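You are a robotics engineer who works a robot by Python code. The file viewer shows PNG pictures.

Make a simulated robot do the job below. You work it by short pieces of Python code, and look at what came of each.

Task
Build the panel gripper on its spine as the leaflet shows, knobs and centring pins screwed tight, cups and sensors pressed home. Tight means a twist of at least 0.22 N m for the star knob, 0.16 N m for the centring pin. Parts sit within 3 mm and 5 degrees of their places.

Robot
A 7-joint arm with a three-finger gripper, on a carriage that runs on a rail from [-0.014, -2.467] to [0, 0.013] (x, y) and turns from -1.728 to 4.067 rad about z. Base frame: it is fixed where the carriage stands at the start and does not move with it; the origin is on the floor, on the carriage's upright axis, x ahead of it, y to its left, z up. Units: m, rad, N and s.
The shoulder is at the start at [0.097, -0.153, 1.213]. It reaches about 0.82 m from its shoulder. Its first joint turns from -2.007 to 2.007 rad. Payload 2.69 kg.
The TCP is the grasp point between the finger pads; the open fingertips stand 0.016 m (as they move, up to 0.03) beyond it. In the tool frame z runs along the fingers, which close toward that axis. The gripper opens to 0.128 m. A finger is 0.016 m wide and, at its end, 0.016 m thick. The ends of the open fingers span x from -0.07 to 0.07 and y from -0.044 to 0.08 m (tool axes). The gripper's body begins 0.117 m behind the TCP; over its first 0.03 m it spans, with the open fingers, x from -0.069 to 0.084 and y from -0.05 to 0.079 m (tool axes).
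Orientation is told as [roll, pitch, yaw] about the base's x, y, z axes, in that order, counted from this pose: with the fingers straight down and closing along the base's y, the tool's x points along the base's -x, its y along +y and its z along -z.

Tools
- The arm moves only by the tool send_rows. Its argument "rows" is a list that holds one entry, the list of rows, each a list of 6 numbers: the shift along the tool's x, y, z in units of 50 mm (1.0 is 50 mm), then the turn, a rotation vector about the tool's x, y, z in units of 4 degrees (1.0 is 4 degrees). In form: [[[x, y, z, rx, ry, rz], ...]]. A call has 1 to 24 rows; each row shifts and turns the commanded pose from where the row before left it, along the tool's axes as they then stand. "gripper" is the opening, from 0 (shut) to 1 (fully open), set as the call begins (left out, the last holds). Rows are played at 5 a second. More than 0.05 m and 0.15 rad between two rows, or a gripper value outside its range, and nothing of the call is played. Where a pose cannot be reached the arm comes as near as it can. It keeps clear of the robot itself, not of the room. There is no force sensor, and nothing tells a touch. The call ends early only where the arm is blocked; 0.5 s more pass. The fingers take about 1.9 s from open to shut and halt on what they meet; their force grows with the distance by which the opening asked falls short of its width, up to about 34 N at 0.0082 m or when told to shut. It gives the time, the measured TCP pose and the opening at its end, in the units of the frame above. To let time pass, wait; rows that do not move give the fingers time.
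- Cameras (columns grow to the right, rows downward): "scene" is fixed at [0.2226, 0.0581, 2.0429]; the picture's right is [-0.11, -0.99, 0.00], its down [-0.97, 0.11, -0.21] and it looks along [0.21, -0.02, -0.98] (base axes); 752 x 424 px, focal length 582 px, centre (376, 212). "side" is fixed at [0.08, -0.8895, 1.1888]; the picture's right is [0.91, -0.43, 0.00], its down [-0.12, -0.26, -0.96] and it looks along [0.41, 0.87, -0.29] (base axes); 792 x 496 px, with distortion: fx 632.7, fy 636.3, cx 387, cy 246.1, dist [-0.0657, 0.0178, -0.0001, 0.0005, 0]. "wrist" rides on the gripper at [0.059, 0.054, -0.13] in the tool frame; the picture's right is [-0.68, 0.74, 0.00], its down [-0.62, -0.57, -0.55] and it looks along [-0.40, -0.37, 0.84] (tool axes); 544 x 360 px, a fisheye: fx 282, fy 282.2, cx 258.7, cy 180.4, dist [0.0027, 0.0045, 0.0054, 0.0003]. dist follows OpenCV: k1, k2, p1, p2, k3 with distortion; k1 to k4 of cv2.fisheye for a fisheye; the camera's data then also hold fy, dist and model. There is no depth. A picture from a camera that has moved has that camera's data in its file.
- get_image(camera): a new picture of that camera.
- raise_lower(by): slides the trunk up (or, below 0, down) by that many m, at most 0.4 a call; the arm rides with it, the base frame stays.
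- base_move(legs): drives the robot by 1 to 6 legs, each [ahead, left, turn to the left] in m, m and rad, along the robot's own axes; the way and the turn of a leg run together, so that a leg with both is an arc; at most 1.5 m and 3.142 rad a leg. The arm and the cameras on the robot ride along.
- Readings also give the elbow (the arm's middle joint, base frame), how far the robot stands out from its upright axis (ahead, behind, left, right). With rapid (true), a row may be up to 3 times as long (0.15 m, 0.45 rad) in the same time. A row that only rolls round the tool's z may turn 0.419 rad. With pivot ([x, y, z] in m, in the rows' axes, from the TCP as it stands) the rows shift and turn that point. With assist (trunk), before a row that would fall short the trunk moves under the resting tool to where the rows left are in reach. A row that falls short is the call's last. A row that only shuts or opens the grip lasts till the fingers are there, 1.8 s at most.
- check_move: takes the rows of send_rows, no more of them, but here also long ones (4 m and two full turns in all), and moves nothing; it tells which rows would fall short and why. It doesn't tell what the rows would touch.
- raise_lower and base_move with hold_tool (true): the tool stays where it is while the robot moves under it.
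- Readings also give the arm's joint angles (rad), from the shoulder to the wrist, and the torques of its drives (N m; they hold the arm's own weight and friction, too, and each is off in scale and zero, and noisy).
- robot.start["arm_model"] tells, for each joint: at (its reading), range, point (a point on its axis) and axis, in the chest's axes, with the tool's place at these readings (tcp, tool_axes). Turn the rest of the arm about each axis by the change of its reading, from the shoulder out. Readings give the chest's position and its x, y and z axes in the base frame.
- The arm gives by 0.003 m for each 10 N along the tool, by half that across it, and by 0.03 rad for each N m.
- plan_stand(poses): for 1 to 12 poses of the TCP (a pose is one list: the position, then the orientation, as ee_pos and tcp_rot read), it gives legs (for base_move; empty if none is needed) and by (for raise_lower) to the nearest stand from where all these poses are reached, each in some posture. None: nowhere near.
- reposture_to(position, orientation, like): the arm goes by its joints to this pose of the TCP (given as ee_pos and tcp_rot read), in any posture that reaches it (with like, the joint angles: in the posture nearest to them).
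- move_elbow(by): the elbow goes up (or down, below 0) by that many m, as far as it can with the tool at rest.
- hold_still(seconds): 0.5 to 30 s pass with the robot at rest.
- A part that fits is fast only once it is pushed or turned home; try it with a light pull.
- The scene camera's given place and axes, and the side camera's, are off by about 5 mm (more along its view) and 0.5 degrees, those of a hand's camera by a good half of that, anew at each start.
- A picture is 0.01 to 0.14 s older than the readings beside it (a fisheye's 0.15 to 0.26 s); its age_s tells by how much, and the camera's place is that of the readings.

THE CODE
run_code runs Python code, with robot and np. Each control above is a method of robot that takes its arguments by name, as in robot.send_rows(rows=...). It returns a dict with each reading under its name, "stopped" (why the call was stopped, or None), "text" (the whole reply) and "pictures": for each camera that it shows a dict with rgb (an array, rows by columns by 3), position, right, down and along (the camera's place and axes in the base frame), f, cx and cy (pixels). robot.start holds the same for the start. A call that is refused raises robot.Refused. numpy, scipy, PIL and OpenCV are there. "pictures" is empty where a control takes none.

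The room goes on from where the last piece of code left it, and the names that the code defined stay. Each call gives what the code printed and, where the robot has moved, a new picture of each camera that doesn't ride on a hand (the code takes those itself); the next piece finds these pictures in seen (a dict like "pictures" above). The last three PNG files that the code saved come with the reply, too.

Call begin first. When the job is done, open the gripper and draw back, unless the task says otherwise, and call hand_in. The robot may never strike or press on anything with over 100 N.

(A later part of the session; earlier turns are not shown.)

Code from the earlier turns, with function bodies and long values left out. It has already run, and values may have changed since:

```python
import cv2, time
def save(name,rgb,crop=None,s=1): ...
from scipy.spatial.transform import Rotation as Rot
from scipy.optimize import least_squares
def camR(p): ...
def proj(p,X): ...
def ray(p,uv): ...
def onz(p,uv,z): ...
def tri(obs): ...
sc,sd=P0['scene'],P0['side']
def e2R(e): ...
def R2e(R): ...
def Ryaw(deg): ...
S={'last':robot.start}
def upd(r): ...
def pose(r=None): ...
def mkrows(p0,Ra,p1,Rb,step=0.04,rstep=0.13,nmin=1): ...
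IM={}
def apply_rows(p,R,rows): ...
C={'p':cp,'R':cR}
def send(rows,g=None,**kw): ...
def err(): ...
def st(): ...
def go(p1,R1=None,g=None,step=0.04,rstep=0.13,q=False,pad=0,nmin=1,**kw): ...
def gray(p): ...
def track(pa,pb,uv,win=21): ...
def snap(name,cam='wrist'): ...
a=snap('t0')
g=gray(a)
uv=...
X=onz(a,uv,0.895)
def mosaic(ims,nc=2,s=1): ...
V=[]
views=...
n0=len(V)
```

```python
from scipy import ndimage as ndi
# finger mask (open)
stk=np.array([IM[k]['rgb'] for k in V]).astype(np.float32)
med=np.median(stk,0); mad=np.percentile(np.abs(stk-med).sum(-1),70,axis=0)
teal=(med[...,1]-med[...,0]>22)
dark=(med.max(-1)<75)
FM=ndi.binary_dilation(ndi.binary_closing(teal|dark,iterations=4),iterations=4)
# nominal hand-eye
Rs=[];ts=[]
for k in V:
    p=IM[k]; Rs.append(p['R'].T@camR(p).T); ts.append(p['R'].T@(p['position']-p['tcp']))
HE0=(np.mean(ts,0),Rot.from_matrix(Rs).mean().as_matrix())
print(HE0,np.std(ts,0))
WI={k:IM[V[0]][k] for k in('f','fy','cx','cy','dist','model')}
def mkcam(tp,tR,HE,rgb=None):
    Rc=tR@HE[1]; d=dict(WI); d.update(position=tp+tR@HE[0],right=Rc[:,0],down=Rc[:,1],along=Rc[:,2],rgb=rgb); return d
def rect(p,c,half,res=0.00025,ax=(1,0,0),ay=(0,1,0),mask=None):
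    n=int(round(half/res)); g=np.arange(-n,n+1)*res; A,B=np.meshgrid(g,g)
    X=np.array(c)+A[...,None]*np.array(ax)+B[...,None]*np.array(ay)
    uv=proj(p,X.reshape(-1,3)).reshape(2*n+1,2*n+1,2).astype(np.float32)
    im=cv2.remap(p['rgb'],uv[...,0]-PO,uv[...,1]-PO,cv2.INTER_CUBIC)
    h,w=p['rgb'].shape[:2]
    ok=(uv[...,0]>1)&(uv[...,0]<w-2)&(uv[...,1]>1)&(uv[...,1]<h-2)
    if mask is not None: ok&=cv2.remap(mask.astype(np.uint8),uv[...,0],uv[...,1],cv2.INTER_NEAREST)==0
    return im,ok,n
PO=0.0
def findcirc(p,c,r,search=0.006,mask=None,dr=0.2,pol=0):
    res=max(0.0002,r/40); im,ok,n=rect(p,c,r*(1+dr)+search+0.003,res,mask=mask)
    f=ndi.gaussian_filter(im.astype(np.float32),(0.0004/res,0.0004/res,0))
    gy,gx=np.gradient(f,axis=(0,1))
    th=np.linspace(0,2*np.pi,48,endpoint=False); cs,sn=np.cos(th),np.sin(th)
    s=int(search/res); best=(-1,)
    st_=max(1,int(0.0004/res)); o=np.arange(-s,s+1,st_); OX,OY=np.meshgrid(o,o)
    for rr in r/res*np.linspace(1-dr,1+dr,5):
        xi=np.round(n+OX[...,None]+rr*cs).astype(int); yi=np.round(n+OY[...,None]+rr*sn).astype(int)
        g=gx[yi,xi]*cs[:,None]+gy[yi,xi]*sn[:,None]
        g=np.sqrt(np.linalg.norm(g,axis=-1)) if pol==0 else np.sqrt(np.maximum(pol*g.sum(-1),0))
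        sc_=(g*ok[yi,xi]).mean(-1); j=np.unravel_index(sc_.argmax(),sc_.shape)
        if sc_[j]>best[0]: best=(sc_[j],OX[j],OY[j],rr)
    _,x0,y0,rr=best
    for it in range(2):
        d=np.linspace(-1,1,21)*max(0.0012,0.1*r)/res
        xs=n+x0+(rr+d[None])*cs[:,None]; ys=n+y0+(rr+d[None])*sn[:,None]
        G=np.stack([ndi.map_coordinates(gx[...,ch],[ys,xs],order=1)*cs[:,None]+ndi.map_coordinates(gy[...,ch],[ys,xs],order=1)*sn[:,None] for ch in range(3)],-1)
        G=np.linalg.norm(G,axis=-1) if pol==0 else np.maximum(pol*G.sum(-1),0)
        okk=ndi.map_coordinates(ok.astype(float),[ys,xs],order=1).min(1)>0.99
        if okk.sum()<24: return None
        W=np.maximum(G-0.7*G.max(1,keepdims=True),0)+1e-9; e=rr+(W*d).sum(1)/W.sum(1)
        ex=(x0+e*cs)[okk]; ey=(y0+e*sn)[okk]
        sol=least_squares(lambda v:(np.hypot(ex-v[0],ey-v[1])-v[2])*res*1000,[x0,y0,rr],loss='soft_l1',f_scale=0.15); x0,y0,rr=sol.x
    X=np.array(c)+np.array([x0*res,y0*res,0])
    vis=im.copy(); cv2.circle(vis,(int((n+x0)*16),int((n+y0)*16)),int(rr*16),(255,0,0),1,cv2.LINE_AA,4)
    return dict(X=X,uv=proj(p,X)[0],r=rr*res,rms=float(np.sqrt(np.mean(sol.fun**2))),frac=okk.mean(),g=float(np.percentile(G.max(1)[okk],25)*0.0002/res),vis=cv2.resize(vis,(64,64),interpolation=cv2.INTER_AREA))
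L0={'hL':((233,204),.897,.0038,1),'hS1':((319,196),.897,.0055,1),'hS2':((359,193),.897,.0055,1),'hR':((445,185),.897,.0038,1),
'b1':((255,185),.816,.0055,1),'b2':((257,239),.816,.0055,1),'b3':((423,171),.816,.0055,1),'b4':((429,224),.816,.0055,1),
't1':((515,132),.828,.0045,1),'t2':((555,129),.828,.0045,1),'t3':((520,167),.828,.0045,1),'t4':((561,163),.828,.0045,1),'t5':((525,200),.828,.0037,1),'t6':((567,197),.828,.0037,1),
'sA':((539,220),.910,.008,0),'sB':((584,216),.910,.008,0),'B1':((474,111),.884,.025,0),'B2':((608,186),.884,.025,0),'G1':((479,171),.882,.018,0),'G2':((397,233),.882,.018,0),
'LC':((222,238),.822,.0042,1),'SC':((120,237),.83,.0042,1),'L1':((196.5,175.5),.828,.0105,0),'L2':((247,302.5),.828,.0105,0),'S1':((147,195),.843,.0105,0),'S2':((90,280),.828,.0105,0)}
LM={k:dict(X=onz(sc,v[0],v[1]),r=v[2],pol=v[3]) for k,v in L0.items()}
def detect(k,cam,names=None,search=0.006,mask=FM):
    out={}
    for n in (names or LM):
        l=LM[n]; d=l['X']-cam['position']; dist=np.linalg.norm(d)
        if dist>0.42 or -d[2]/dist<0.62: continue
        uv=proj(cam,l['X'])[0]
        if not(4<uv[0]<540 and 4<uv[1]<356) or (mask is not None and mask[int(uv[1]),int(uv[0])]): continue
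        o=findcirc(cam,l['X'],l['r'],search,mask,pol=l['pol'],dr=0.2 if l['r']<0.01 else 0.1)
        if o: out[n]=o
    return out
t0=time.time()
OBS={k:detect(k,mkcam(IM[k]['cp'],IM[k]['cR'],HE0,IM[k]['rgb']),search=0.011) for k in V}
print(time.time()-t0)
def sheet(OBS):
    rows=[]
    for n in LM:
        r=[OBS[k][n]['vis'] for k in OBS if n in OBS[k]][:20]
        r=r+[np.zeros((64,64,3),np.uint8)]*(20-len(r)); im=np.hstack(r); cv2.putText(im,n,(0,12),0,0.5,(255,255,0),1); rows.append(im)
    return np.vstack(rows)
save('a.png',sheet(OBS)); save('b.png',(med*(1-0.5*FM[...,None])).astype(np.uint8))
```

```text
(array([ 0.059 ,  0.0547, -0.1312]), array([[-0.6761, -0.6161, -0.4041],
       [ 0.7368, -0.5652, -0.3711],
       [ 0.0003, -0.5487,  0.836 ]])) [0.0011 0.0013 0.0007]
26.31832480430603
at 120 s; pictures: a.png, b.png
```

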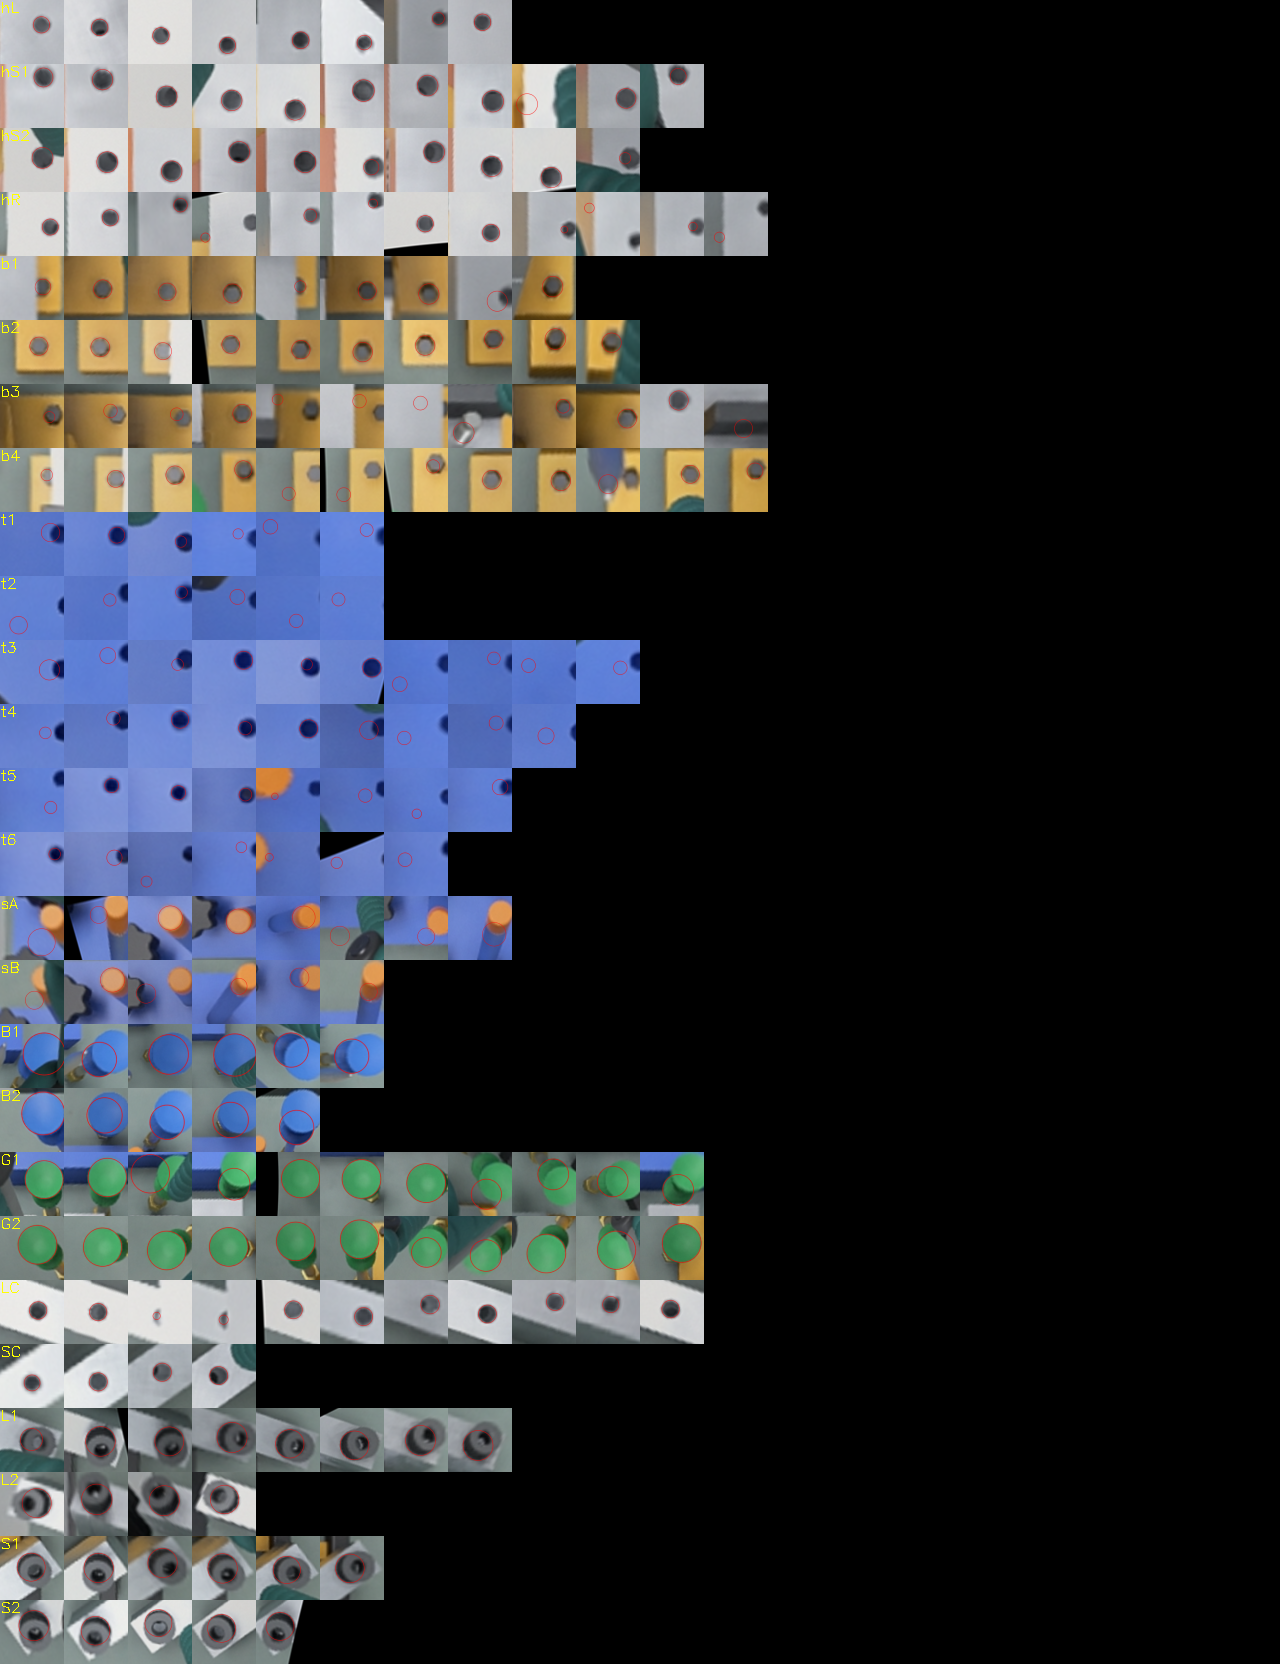

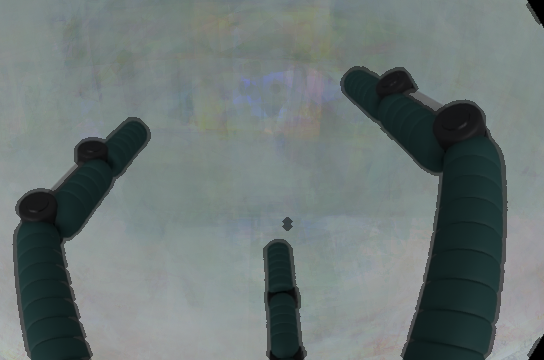

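```python
for n in ['t1','t2','t3','t4','t5','t6','sA','sB','B1','B2']: LM[n]['X']=LM[n]['X']+[0.014,-0.005,0]
for n in ['hR','b3','b4','G1']: LM[n]['X']=LM[n]['X']+[0.008,-0.004,0]
def prior(p):
    Rc=camR(p).T@HE0[1].T
    R=Rot.from_matrix([p['R'],p['cR'],Rc]).mean([1,1.5,1]).as_matrix()
    return (p['tcp']+p['position']-R@HE0[0])/2,R
PR={k:prior(IM[k]) for k in V}
def good(o,l): return o['rms']<0.3 and o['frac']>0.8 and o['g']>1.5
from scipy.sparse import lil_matrix
def BA(OBS,names,HE,verbose=True):
    ks=list(OBS); ob=[(i,[names.index(n) for n in OBS[k] if n in names and good(OBS[k][n],LM[n])]) for i,k in enumerate(ks)]
    UV=[np.array([OBS[ks[i]][names[j]]['uv'] for j in js]).reshape(-1,2) for i,js in ob]
    nl=len(names); X0=np.array([LM[n]['X'] for n in names])
    def unpack(v):
        he=(HE0[0]+v[:3]*1e-3,HE0[1]@Rot.from_rotvec(v[3:6]*1e-2).as_matrix())
        X=X0+v[6:6+3*nl].reshape(-1,3)*1e-3; D=v[6+3*nl:].reshape(-1,6)
        ps=[(PR[k][0]+D[i,:3]*1e-3,Rot.from_rotvec(D[i,3:]*np.radians(0.1)).as_matrix()@PR[k][1]) for i,k in enumerate(ks)]
        return he,X,D,ps
    def f(v):
        he,X,D,ps=unpack(v); r=[]
        for (i,js),uv in zip(ob,UV):
            if js: r.append(((proj(mkcam(*ps[i],he),X[js])-uv)/0.25).ravel())
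        r=np.concatenate(r); r=np.sign(r)*np.sqrt(np.log1p(r*r/4)*4)
        return np.r_[r,(D[:,:3]/0.7).ravel(),(D[:,3:]/0.9).ravel(),v[:3]/3,v[3:6]/0.5,v[6:6+3*nl]/30]
    s=least_squares(f,np.zeros(6+3*nl+6*len(ks)),method='trf',max_nfev=40)
    he,X,D,ps=unpack(s.x); cov=np.linalg.inv(s.jac.T@s.jac); sg=np.sqrt(np.diag(cov))
    res={n:[] for n in names}
    for (i,js),uv in zip(ob,UV):
        if js:
            e=np.linalg.norm(proj(mkcam(*ps[i],he),X[js])-uv,axis=1)
            for j,x in zip(js,e): res[names[j]].append((x,OBS[ks[i]][names[j]]['r']))
    for j,n in enumerate(names):
        LM[n]['X']=X[j]; a=np.array(res[n]).reshape(-1,2)
        if len(a): LM[n]['r']=float(np.median(a[:,1]))
        if verbose: print(n,X[j],np.round(sg[6+3*j:9+3*j],1),'r %.4f'%LM[n]['r'],np.round(a[:,0],1))
    print('HE',s.x[:6],sg[:6],'D rms',D.std(0))
    return he,dict(zip(ks,ps))
HE=HE0; PS=PR
names=[n for n in LM if n not in('L1','L2','S1','S2')]
for it,se in enumerate([0.009,0.004,0.002]):
    OBS={k:detect(k,mkcam(*PS[k],HE,IM[k]['rgb']),names,search=se) for k in V}
    HE,PS=BA(OBS,names,HE,it==2)
save('a.png',sheet(OBS))
```

```text
HE [-1.2198  0.7959  0.9891  0.2068  0.2698  0.2965] [0.2696 0.2473 2.7379 0.0965 0.0762 0.0691] D rms [0.3728 0.3907 0.2366 0.1998 0.1743 0.3024]
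HE [-1.2862  0.7026  0.2374  0.2472  0.2763  0.3046] [0.2555 0.2325 2.7378 0.0905 0.0735 0.067 ] D rms [0.3782 0.3947 0.1969 0.2144 0.1503 0.3114]
hL [0.5222 0.3142 0.9053] [0.3 0.3 2.8] r 0.0046 [0.  0.  0.1 0.1 0.1 0.1 0. ]
hS1 [0.5211 0.139  0.9052] [0.2 0.3 2.8] r 0.0065 [0.1 0.  0.  0.1 0.1 0.1 0.1 0. ]
hS2 [0.5206 0.059  0.9051] [0.2 0.2 2.8] r 0.0064 [0.1 0.1 0.1 0.1 0.1 0.  0.2 0. ]
hR [ 0.5194 -0.1159  0.9051] [0.2 0.2 2.8] r 0.0045 [0.2 0.1 0.1 0.1 0.1 0.  0.1 0.1 0.1 0.1 0.1 0. ]
b1 [0.5819 0.2839 0.8172] [0.4 0.5 3. ] r 0.0059 [0.  0.1]
b2 [0.4621 0.2844 0.8179] [0.3 0.3 2.8] r 0.0059 [0.  0.1 0.1 0.1 0.1]
b3 [ 0.5796 -0.0863  0.8177] [0.3 0.3 2.9] r 0.0058 [0.1 0.  0.1]
b4 [ 0.4598 -0.0856  0.8174] [0.3 0.3 2.9] r 0.0058 [0.1 0.1 0.1 0.1]
t1 [ 0.6432 -0.2968  0.8336] [0.4 0.3 2.8] r 0.0054 [0.  0.1 0.  0.2 0.2]
t2 [ 0.6426 -0.3866  0.834 ] [0.5 0.4 2.8] r 0.0055 [0.  0.1 0.1 0.1 0.1]
t3 [ 0.5633 -0.2962  0.8338] [0.3 0.3 2.8] r 0.0054 [0.1 0.1 0.1 0.1 0.1 0.  0.1 0.1 0.1 0.1 0. ]
t4 [ 0.5627 -0.3862  0.8339] [0.3 0.4 2.8] r 0.0054 [0.1 0.  0.2 0.  0.  0.1 0.  0.1]
t5 [ 0.4882 -0.2957  0.8339] [0.3 0.3 2.8] r 0.0042 [0.1 0.1 0.1 0.1 0.1 0.  0.1 0.  0.1]
t6 [ 0.4876 -0.3857  0.8339] [0.3 0.3 2.8] r 0.0042 [0.1 0.1 0.1 0.1 0.1 0.1 0.  0.1]
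sA [ 0.4282 -0.2954  0.9163] [0.3 0.3 2.8] r 0.0088 [0.  0.1 0.  0.2 0.1]
sB [ 0.4276 -0.3853  0.9163] [0.3 0.3 2.8] r 0.0089 [0.2 0.  0.2 0.2 0.2]
B1 [ 0.68   -0.2055  0.884 ] [30. 30. 30.] r 0.0250 []
B2 [ 0.487 -0.455  0.884] [30. 30. 30.] r 0.0250 []
G1 [ 0.5481 -0.1948  0.888 ] [0.3 0.3 2.8] r 0.0199 [0. 0. 0.]
G2 [ 0.4332 -0.0094  0.8878] [0.3 0.3 2.8] r 0.0200 [0. 0.]
LC [0.4704 0.3594 0.826 ] [0.3 0.3 2.8] r 0.0053 [0.1 0.1 0.  0.1 0.1 0.  0. ]
SC [0.4919 0.5723 0.8312] [0.5 0.5 2.9] r 0.0054 [0.1 0.1 0.1 0. ]
HE [-1.2911  0.7286  0.1243  0.2462  0.2698  0.2979] [0.2528 0.2316 2.7378 0.0898 0.0723 0.0667] D rms [0.3794 0.3866 0.2159 0.2366 0.1507 0.3208]
at 120 s; pictures: a.png
```

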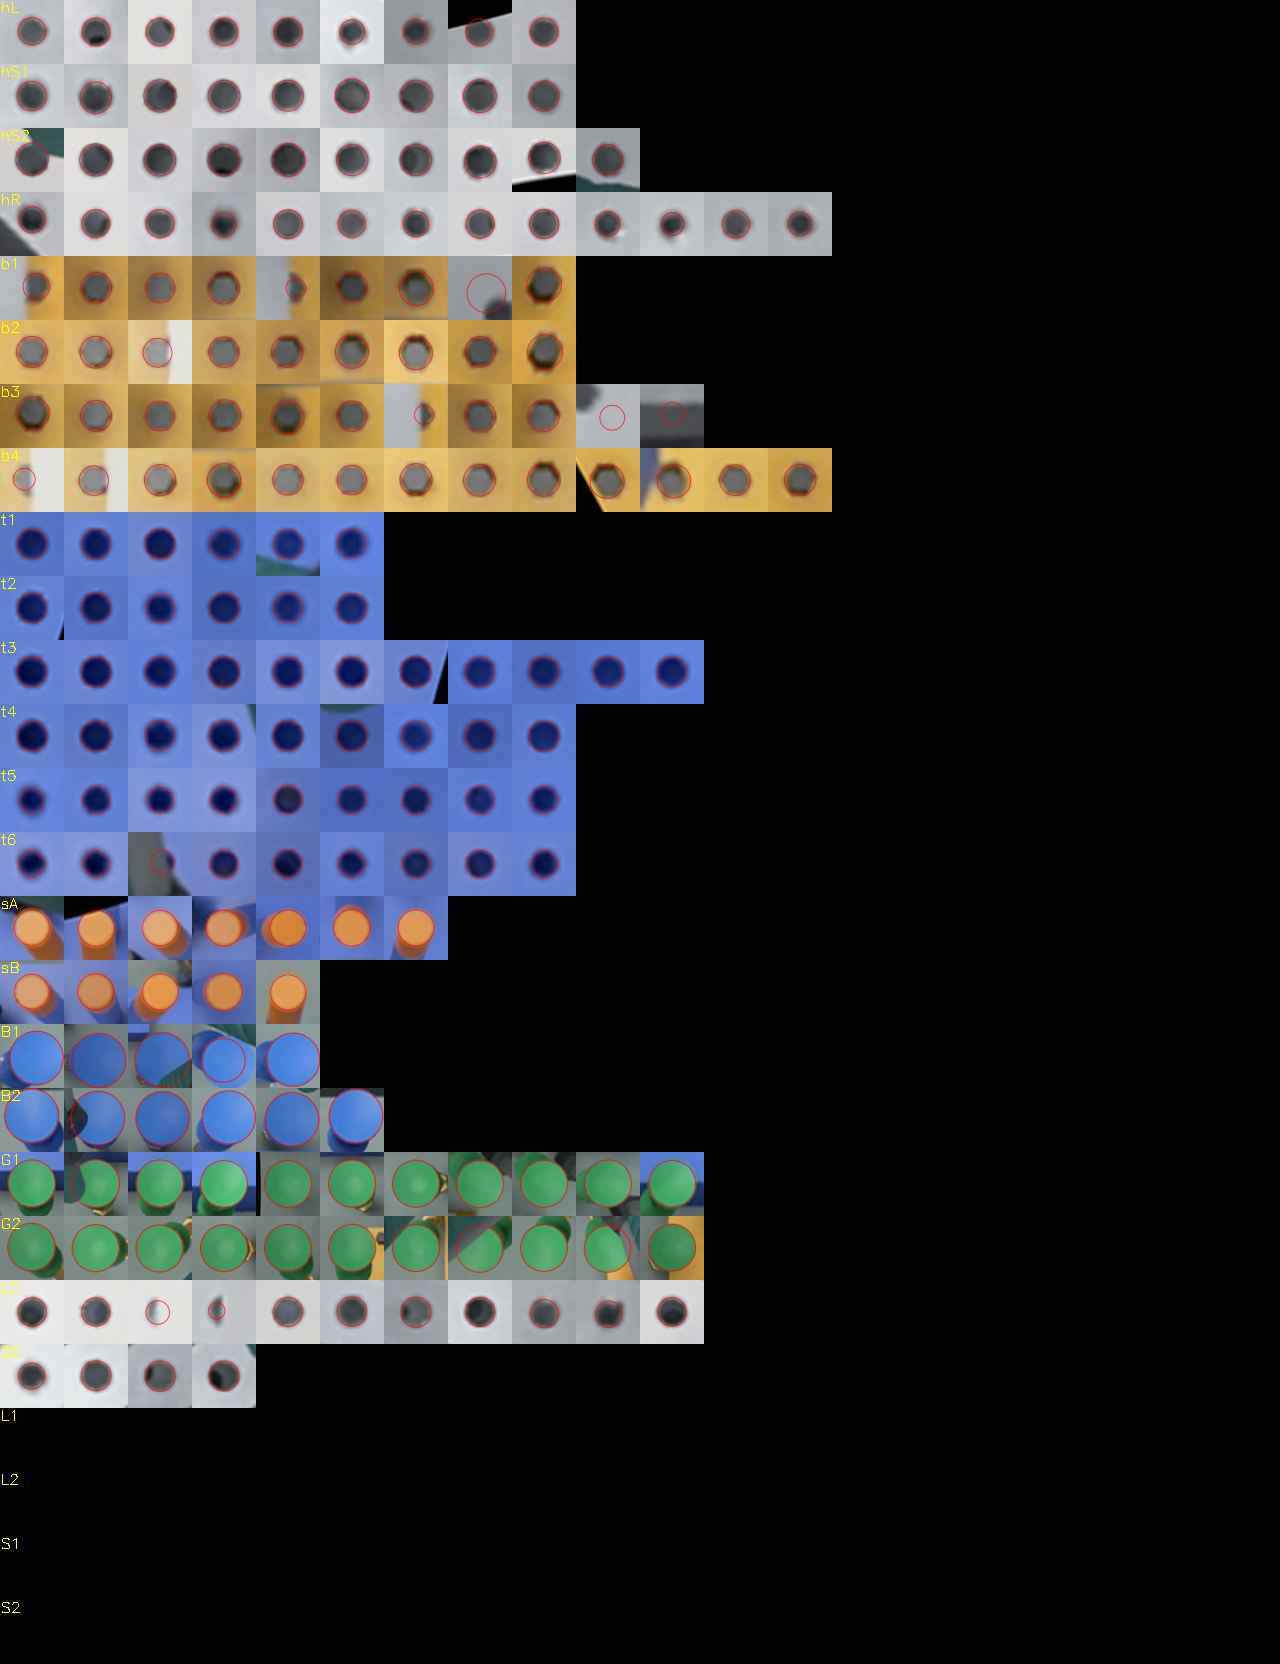

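```python
def good(o,l): return o['rms']<0.35 and o['frac']>0.8 and o['g']>(1.5 if l['r']<0.01 else 0.5)
for it,se in enumerate([0.005,0.002]):
    for k in V: OBS[k].update(detect(k,mkcam(*PS[k],HE,IM[k]['rgb']),['B1','B2','G1','G2'],search=se))
    HE,PS=BA(OBS,names,HE,False)
for n in ['B1','B2','G1','G2']: print(n,LM[n])
CAM={k:mkcam(*PS[k],HE,IM[k]['rgb']) for k in V}
def adj(p,v):
    d=dict(p); Rc=Rot.from_rotvec(v[3:6]).as_matrix()@camR(p).T
    d.update(position=p['position']+v[:3],right=Rc[:,0],down=Rc[:,1],along=Rc[:,2]); return d
def pnp(p,X,uv,sp=0.005,sr=0.009,su=0.4):
    f=lambda v:np.r_[((proj(adj(p,v),X)-uv)/su).ravel(),v[:3]/sp,v[3:]/sr]
    s=least_squares(f,np.zeros(6),loss='soft_l1',x_scale=[1e-3]*6); return adj(p,s.x),s.x,np.linalg.norm(proj(adj(p,s.x),X)-uv,axis=1)
nn=[n for n in names]
SCc,v,e=pnp(sc,np.array([LM[n]['X'] for n in nn]),np.array([L0[n][0] for n in nn]),su=0.6); print(v,e.round(1))
sdp={'t1':(200+1116/3,170+497/3),'t2':(200+1263/3,170+581/3),'t3':(200+972/3,170+531/3),'t6':(200+956/3,170+665/3),'hR':(200+685/3,170+269/3),'hS2':(200+539/3,170+182/3),'hS1':(200+484/3,170+150/3),'hL':(200+387/3,170+92/3),
'LC':(200+299/3,170+197/3),'SC':(200+242/3,170+119/3),'b4':(200+550/3,170+434/3),'b3':(200+754/3,170+397/3),'b2':(200+322/3,170+237/3),'B2':(200+1094/3,170+616/3),'B1':(200+1055/3,170+308/3),'G1':(200+822/3,170+347/3),'G2':(200+443/3,170+267/3)}
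SDc,v,e=pnp(sd,np.array([LM[n]['X'] for n in sdp]),np.array(list(sdp.values()))-1/3,su=0.5); print(v,e.round(1))
def topview(cam,c,half,res=0.0003,grid=0.01):
    im,ok,n=rect(cam,c,half,res); im=im.transpose(1,0,2)[::-1,::-1].copy()  # up=+x, left=+y
    for ax in (0,1):
        for val in np.arange(np.ceil((c[ax]-half)/grid)*grid,c[ax]+half,grid):
            j=int(round(n-(val-c[ax])/res)); big=abs(val/grid/2-round(val/grid/2))<1e-6
            if ax==0: cv2.line(im,(0,j),(8,j),(255,0,0),1); big and cv2.putText(im,'%.0f'%(val*1000),(9,j+4),0,0.35,(255,0,0),1)
            else: cv2.line(im,(j,0),(j,8),(255,0,0),1); big and cv2.putText(im,'%.0f'%(val*1000),(j-10,20),0,0.35,(255,0,0),1)
    return im
save('a.png',mosaic([topview(CAM[k],[0.5216,0.219,0.9052],0.04,0.0002) for k in ['v8','v9','v2']]+[topview(CAM[k],[0.52,-0.021,0.9052],0.04,0.0002) for k in ['v4','v6','v12']],3))
save('b.png',mosaic([topview(CAM[k],LM['LC']['X'],0.18,0.0005) for k in ['v25','v26','v31','v30']],2))
```

```text
HE [-1.3237  0.7947  0.1458  0.2387  0.2422  0.2922] [0.235  0.2207 2.7264 0.0828 0.0667 0.0625] D rms [0.3906 0.3971 0.2246 0.2495 0.1778 0.33  ]
HE [-1.3251  0.7969  0.1105  0.2385  0.2414  0.2919] [0.235  0.2209 2.7309 0.0828 0.0668 0.0625] D rms [0.3907 0.397  0.2239 0.25   0.1766 0.3297]
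B1 {'X': array([ 0.6811, -0.2012,  0.888 ]), 'r': 0.027081563441428706, 'pol': 0}
B2 {'X': array([ 0.487, -0.455,  0.884]), 'r': 0.025, 'pol': 0}
G1 {'X': array([ 0.548 , -0.195 ,  0.8882]), 'r': 0.019923800282518438, 'pol': 0}
G2 {'X': array([ 0.4332, -0.0095,  0.8879]), 'r': 0.019935776789877187, 'pol': 0}
[ 0.0014 -0.0015  0.008  -0.0039 -0.0053  0.0151] [0.3 0.5 0.3 0.7 0.4 0.6 0.3 0.1 0.4 0.2 0.2 0.4 0.3 0.7 1.1 0.7 0.3 2.  0.5 0.6 0.6 0.1]
[ 0.0005 -0.0029  0.0059 -0.0028 -0.0022 -0.0056] [0.5 0.1 0.4 0.5 0.4 0.3 0.4 0.3 0.4 0.9 0.2 0.3 0.4 3.6 0.2 1.  0.6]
at 120 s; pictures: a.png, b.png
```

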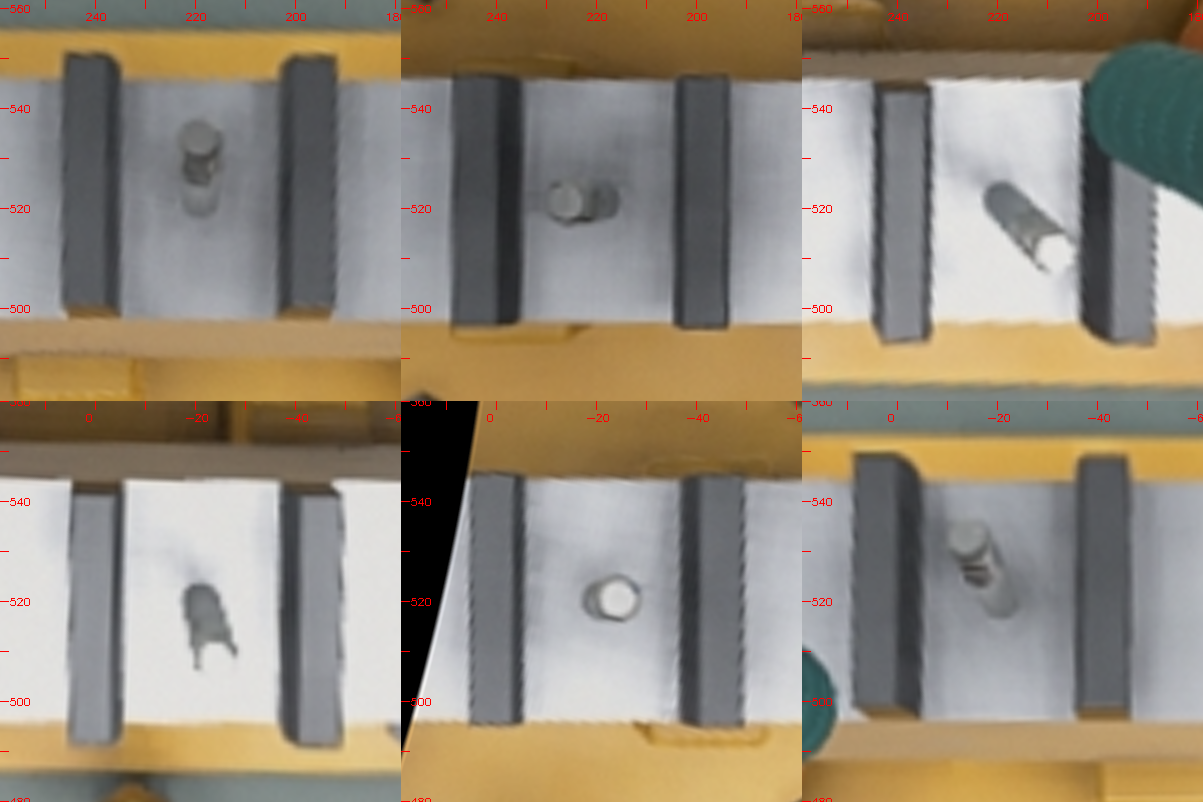

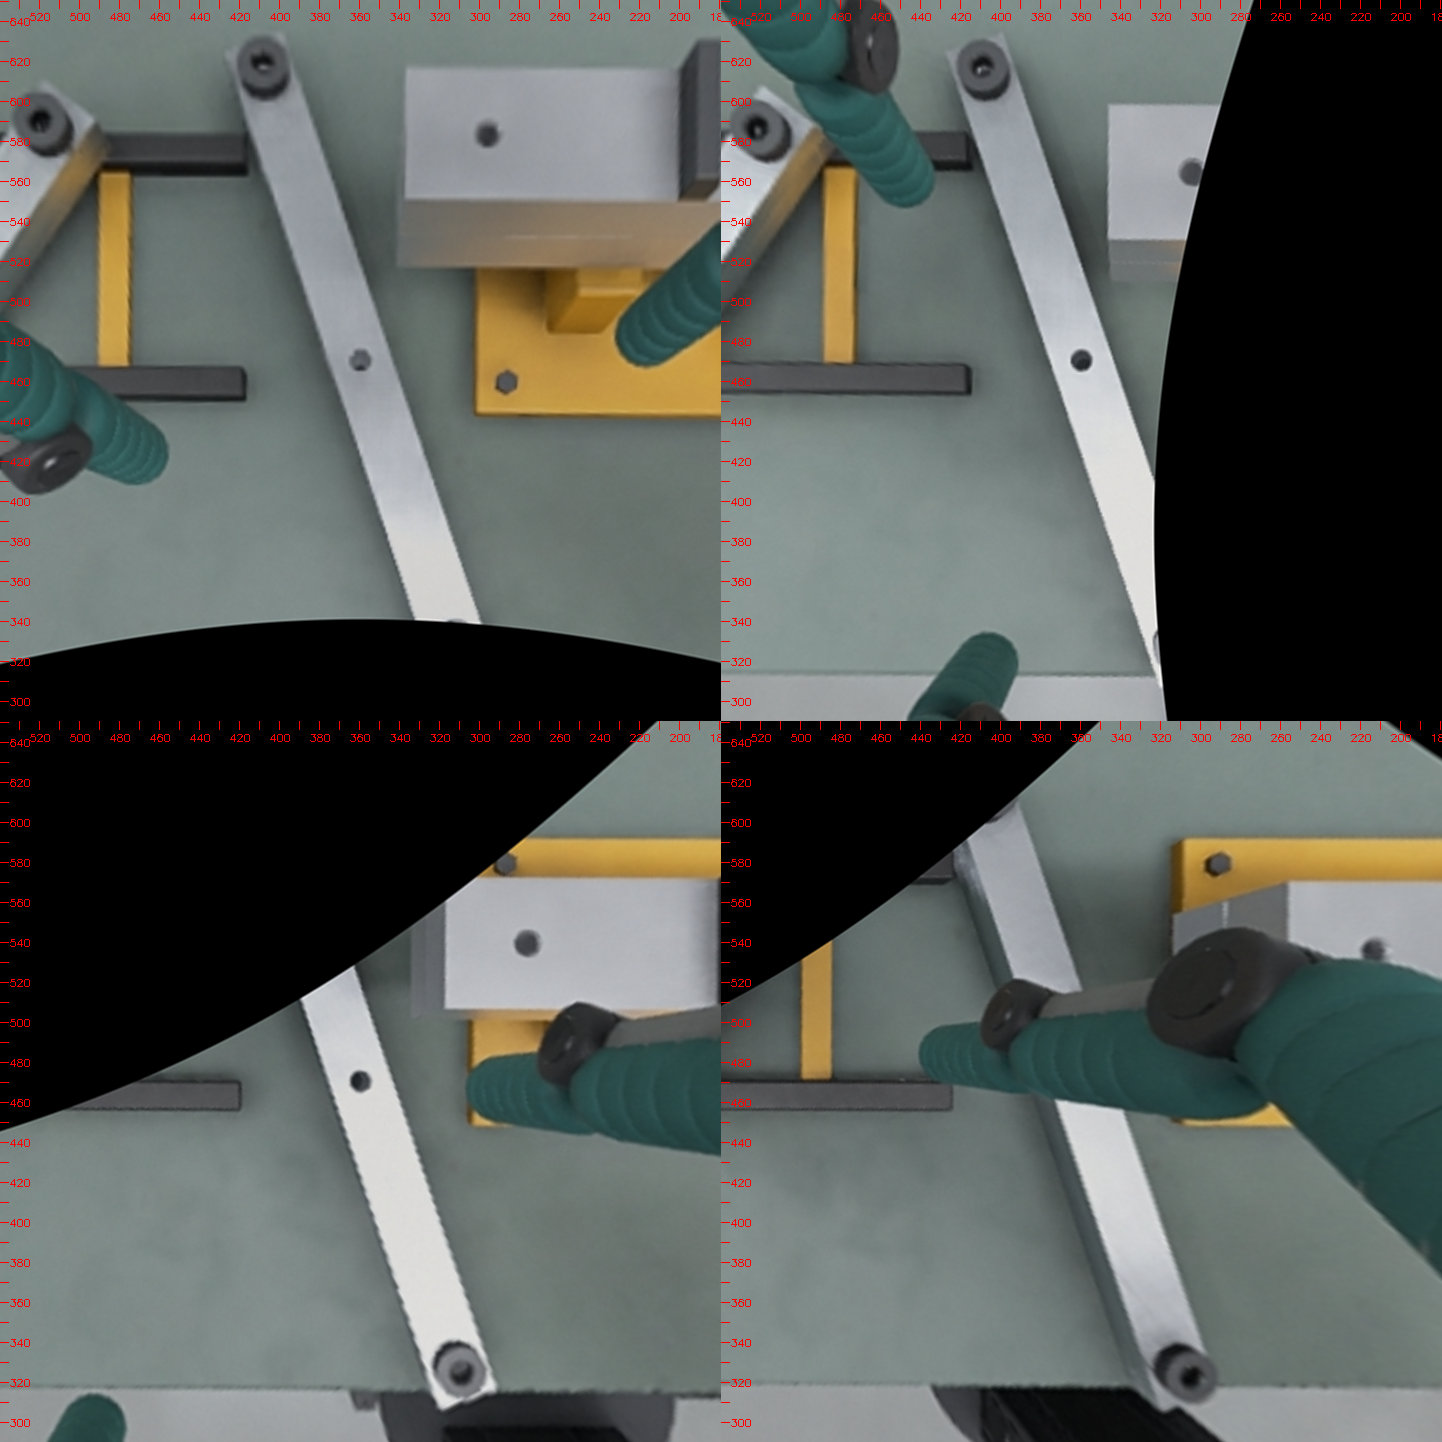

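```python
go([0.45,0.3,1.05],-50,q=True); go([0.45,-0.1,1.05],-26,q=True); go([0.30,-0.45,1.05],-26,pad=4)
def sidecam(p): d=dict(SDc); d['rgb']=p['rgb']; return d
def scenecam(p): d=dict(SCc); d['rgb']=p['rgb']; return d
GO=[1,0.75,0.55,0.45,0.35,0.25,0.125,0.0]
for g in GO:
    send([[0]*6]*5,g); st()
    snap('fw%.3f'%g); snap('fs%.3f'%g,'side')
def planeview(cam,c,hw,z0,z1,res=0.0003,grid=0.01,ax=None):
    c=np.array(c,float)
    if ax is None:
        d=c-cam['position']; d[2]=0; d/=np.linalg.norm(d); ax=np.array([d[1],-d[0],0])
    a=np.arange(-hw,hw,res); z=np.arange(z1,z0,-res); A,Z=np.meshgrid(a,z)
    X=np.array([c[0],c[1],0])+A[...,None]*ax+Z[...,None]*np.array([0,0,1.])
    uv=proj(cam,X.reshape(-1,3)).reshape(len(z),len(a),2).astype(np.float32)
    im=cv2.remap(cam['rgb'],uv[...,0],uv[...,1],cv2.INTER_CUBIC)
    for val in np.arange(np.ceil(z0/grid)*grid,z1,grid):
        j=int(round((z1-val)/res)); cv2.line(im,(0,j),(8,j),(255,0,0),1); cv2.putText(im,'%.0f'%(val*1000),(9,j+4),0,0.35,(255,0,0),1); im[j,::8]=(255,0,0)
    for val in np.arange(-np.floor(hw/grid)*grid,hw,grid):
        j=int(round((val+hw)/res)); cv2.line(im,(j,0),(j,8),(255,0,0),1); cv2.putText(im,'%.0f'%(val*1000),(j-8,20),0,0.35,(255,0,0),1); im[::8,min(j,im.shape[1]-1)]=(255,0,0)
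    return im
save('a.png',mosaic([planeview(sidecam(IM['fs%.3f'%g]),C['p'],0.10,1.0,1.19,0.0005) for g in GO],4))
save('b.png',mosaic([IM['fw%.3f'%g]['rgb'] for g in GO],3))
```

```text
t128 p [ 0.299  -0.4476  1.05  ] rot [  0.1   0.1 -26.2] w 0.1282 e [-1.   2.4  0. ] [ 0.08  0.03 -0.24] q [ 1.2  -0.18  0.49  1.88 -0.24  0.91 -0.81]
t129 p [ 0.2988 -0.4479  1.0499] rot [  0.1   0.1 -26.2] w 0.1282 e [-1.2  2.1 -0.1] [ 0.1   0.08 -0.24] q [ 1.2  -0.17  0.49  1.88 -0.24  0.91 -0.81]
t130 p [ 0.2988 -0.4479  1.0499] rot [  0.1   0.1 -26.2] w 0.096 e [-1.2  2.1 -0.1] [ 0.1   0.08 -0.24] q [ 1.2  -0.17  0.49  1.88 -0.24  0.91 -0.81]
t132 p [ 0.2988 -0.4479  1.0499] rot [  0.1   0.1 -26.2] w 0.0699 e [-1.2  2.1 -0.1] [ 0.1   0.08 -0.24] q [ 1.2  -0.17  0.49  1.88 -0.24  0.91 -0.81]
t134 p [ 0.2988 -0.4479  1.0499] rot [  0.1   0.1 -26.2] w 0.058 e [-1.2  2.1 -0.1] [ 0.1   0.08 -0.24] q [ 1.2  -0.17  0.49  1.88 -0.24  0.91 -0.81]
t135 p [ 0.2988 -0.4479  1.0499] rot [  0.1   0.1 -26.2] w 0.0445 e [-1.2  2.1 -0.1] [ 0.1   0.08 -0.24] q [ 1.2  -0.17  0.49  1.88 -0.24  0.91 -0.81]
t136 p [ 0.2988 -0.4479  1.0499] rot [  0.1   0.1 -26.2] w 0.032 e [-1.2  2.1 -0.1] [ 0.1   0.08 -0.24] q [ 1.2  -0.17  0.49  1.88 -0.24  0.91 -0.81]
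t138 p [ 0.2988 -0.4479  1.0499] rot [  0.1   0.1 -26.2] w 0.016 e [-1.2  2.1 -0.1] [ 0.1   0.08 -0.24] q [ 1.2  -0.17  0.49  1.88 -0.24  0.91 -0.81]
t140 p [ 0.2988 -0.4479  1.0499] rot [  0.1   0.1 -26.2] w 0.0021 e [-1.2  2.1 -0.1] [ 0.1   0.08 -0.24] q [ 1.2  -0.17  0.49  1.88 -0.24  0.91 -0.81]
Traceback (most recent call last):
  File "code13", line 22, in <module>
    save('a.png',mosaic([planeview(sidecam(IM['fs%.3f'%g]),C['p'],0.10,1.0,1.19,0.0005) for g in GO],4))
                         ~~~~~~~~~^^^^^^^^^^^^^^^^^^^^^^^^^^^^^^^^^^^^^^^^^^^^^^^^^^^^^
  File "code13", line 18, in planeview
    j=int(round((z1-val)/res)); cv2.line(im,(0,j),(8,j),(255,0,0),1); cv2.putText(im,'%.0f'%(val*1000),(9,j+4),0,0.35,(255,0,0),1); im[j,::8]=(255,0,0)
                                                                                                                                    ~~^^^^^^^
IndexError: index 380 is out of bounds for axis 0 with size 380
at 140 s; pictures: scene, side
```

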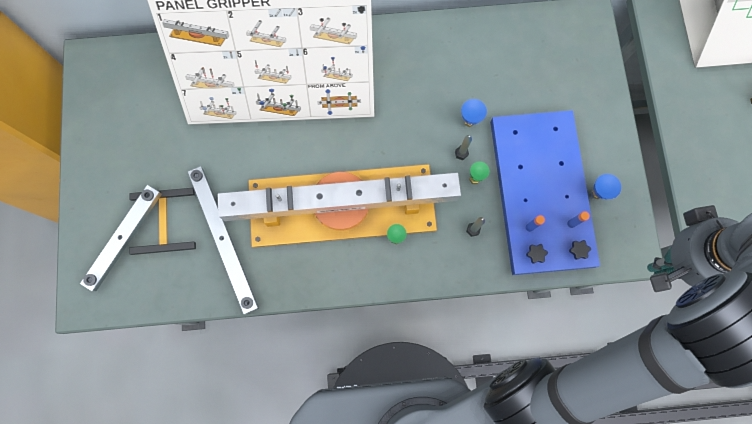

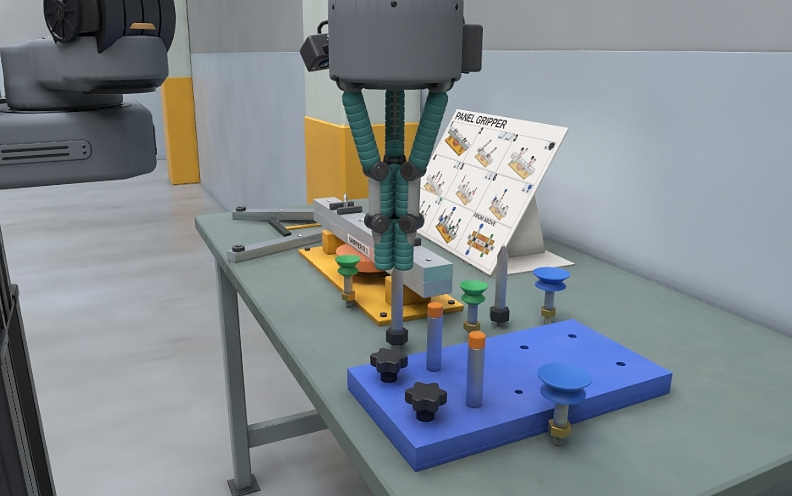

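```python
def planeview(cam,c,hw,z0,z1,res=0.0003,grid=0.01,ax=None):
    c=np.array(c,float)
    if ax is None:
        d=c-cam['position']; d[2]=0; d/=np.linalg.norm(d); ax=np.array([d[1],-d[0],0])
    a=np.arange(-hw,hw,res); z=np.arange(z1,z0,-res); A,Z=np.meshgrid(a,z)
    X=np.array([c[0],c[1],0])+A[...,None]*ax+Z[...,None]*np.array([0,0,1.])
    uv=proj(cam,X.reshape(-1,3)).reshape(len(z),len(a),2).astype(np.float32)
    im=cv2.remap(cam['rgb'],uv[...,0],uv[...,1],cv2.INTER_CUBIC)
    for val in np.arange(np.ceil(z0/grid)*grid,z1,grid):
        j=min(int(round((z1-val)/res)),len(z)-1); cv2.line(im,(0,j),(8,j),(255,0,0),1); cv2.putText(im,'%.0f'%(val*1000),(9,j+4),0,0.35,(255,0,0),1); im[j,::8]=(255,0,0)
    for val in np.arange(-np.floor(hw/grid)*grid,hw,grid):
        j=int(round((val+hw)/res)); cv2.line(im,(j,0),(j,8),(255,0,0),1); im[::8,min(j,im.shape[1]-1)]=(255,0,0)
        if grid/res>24 or round(val/grid)%2==0: cv2.putText(im,'%.0f'%(val*1000),(j-8,20),0,0.35,(255,0,0),1)
    return im
save('a.png',mosaic([planeview(sidecam(IM['fs%.3f'%g]),C['p'],0.10,1.0,1.19,0.0005) for g in GO],4))
save('b.png',mosaic([IM['fw%.3f'%g]['rgb'] for g in GO],3))
save('c.png',mosaic([planeview(sidecam(IM['fs%.3f'%g]),C['p'],0.05,1.01,1.12,0.0002) for g in [0.35,0.125,0]],3))
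```

```text
at 140 s; pictures: a.png, b.png, c.png
```

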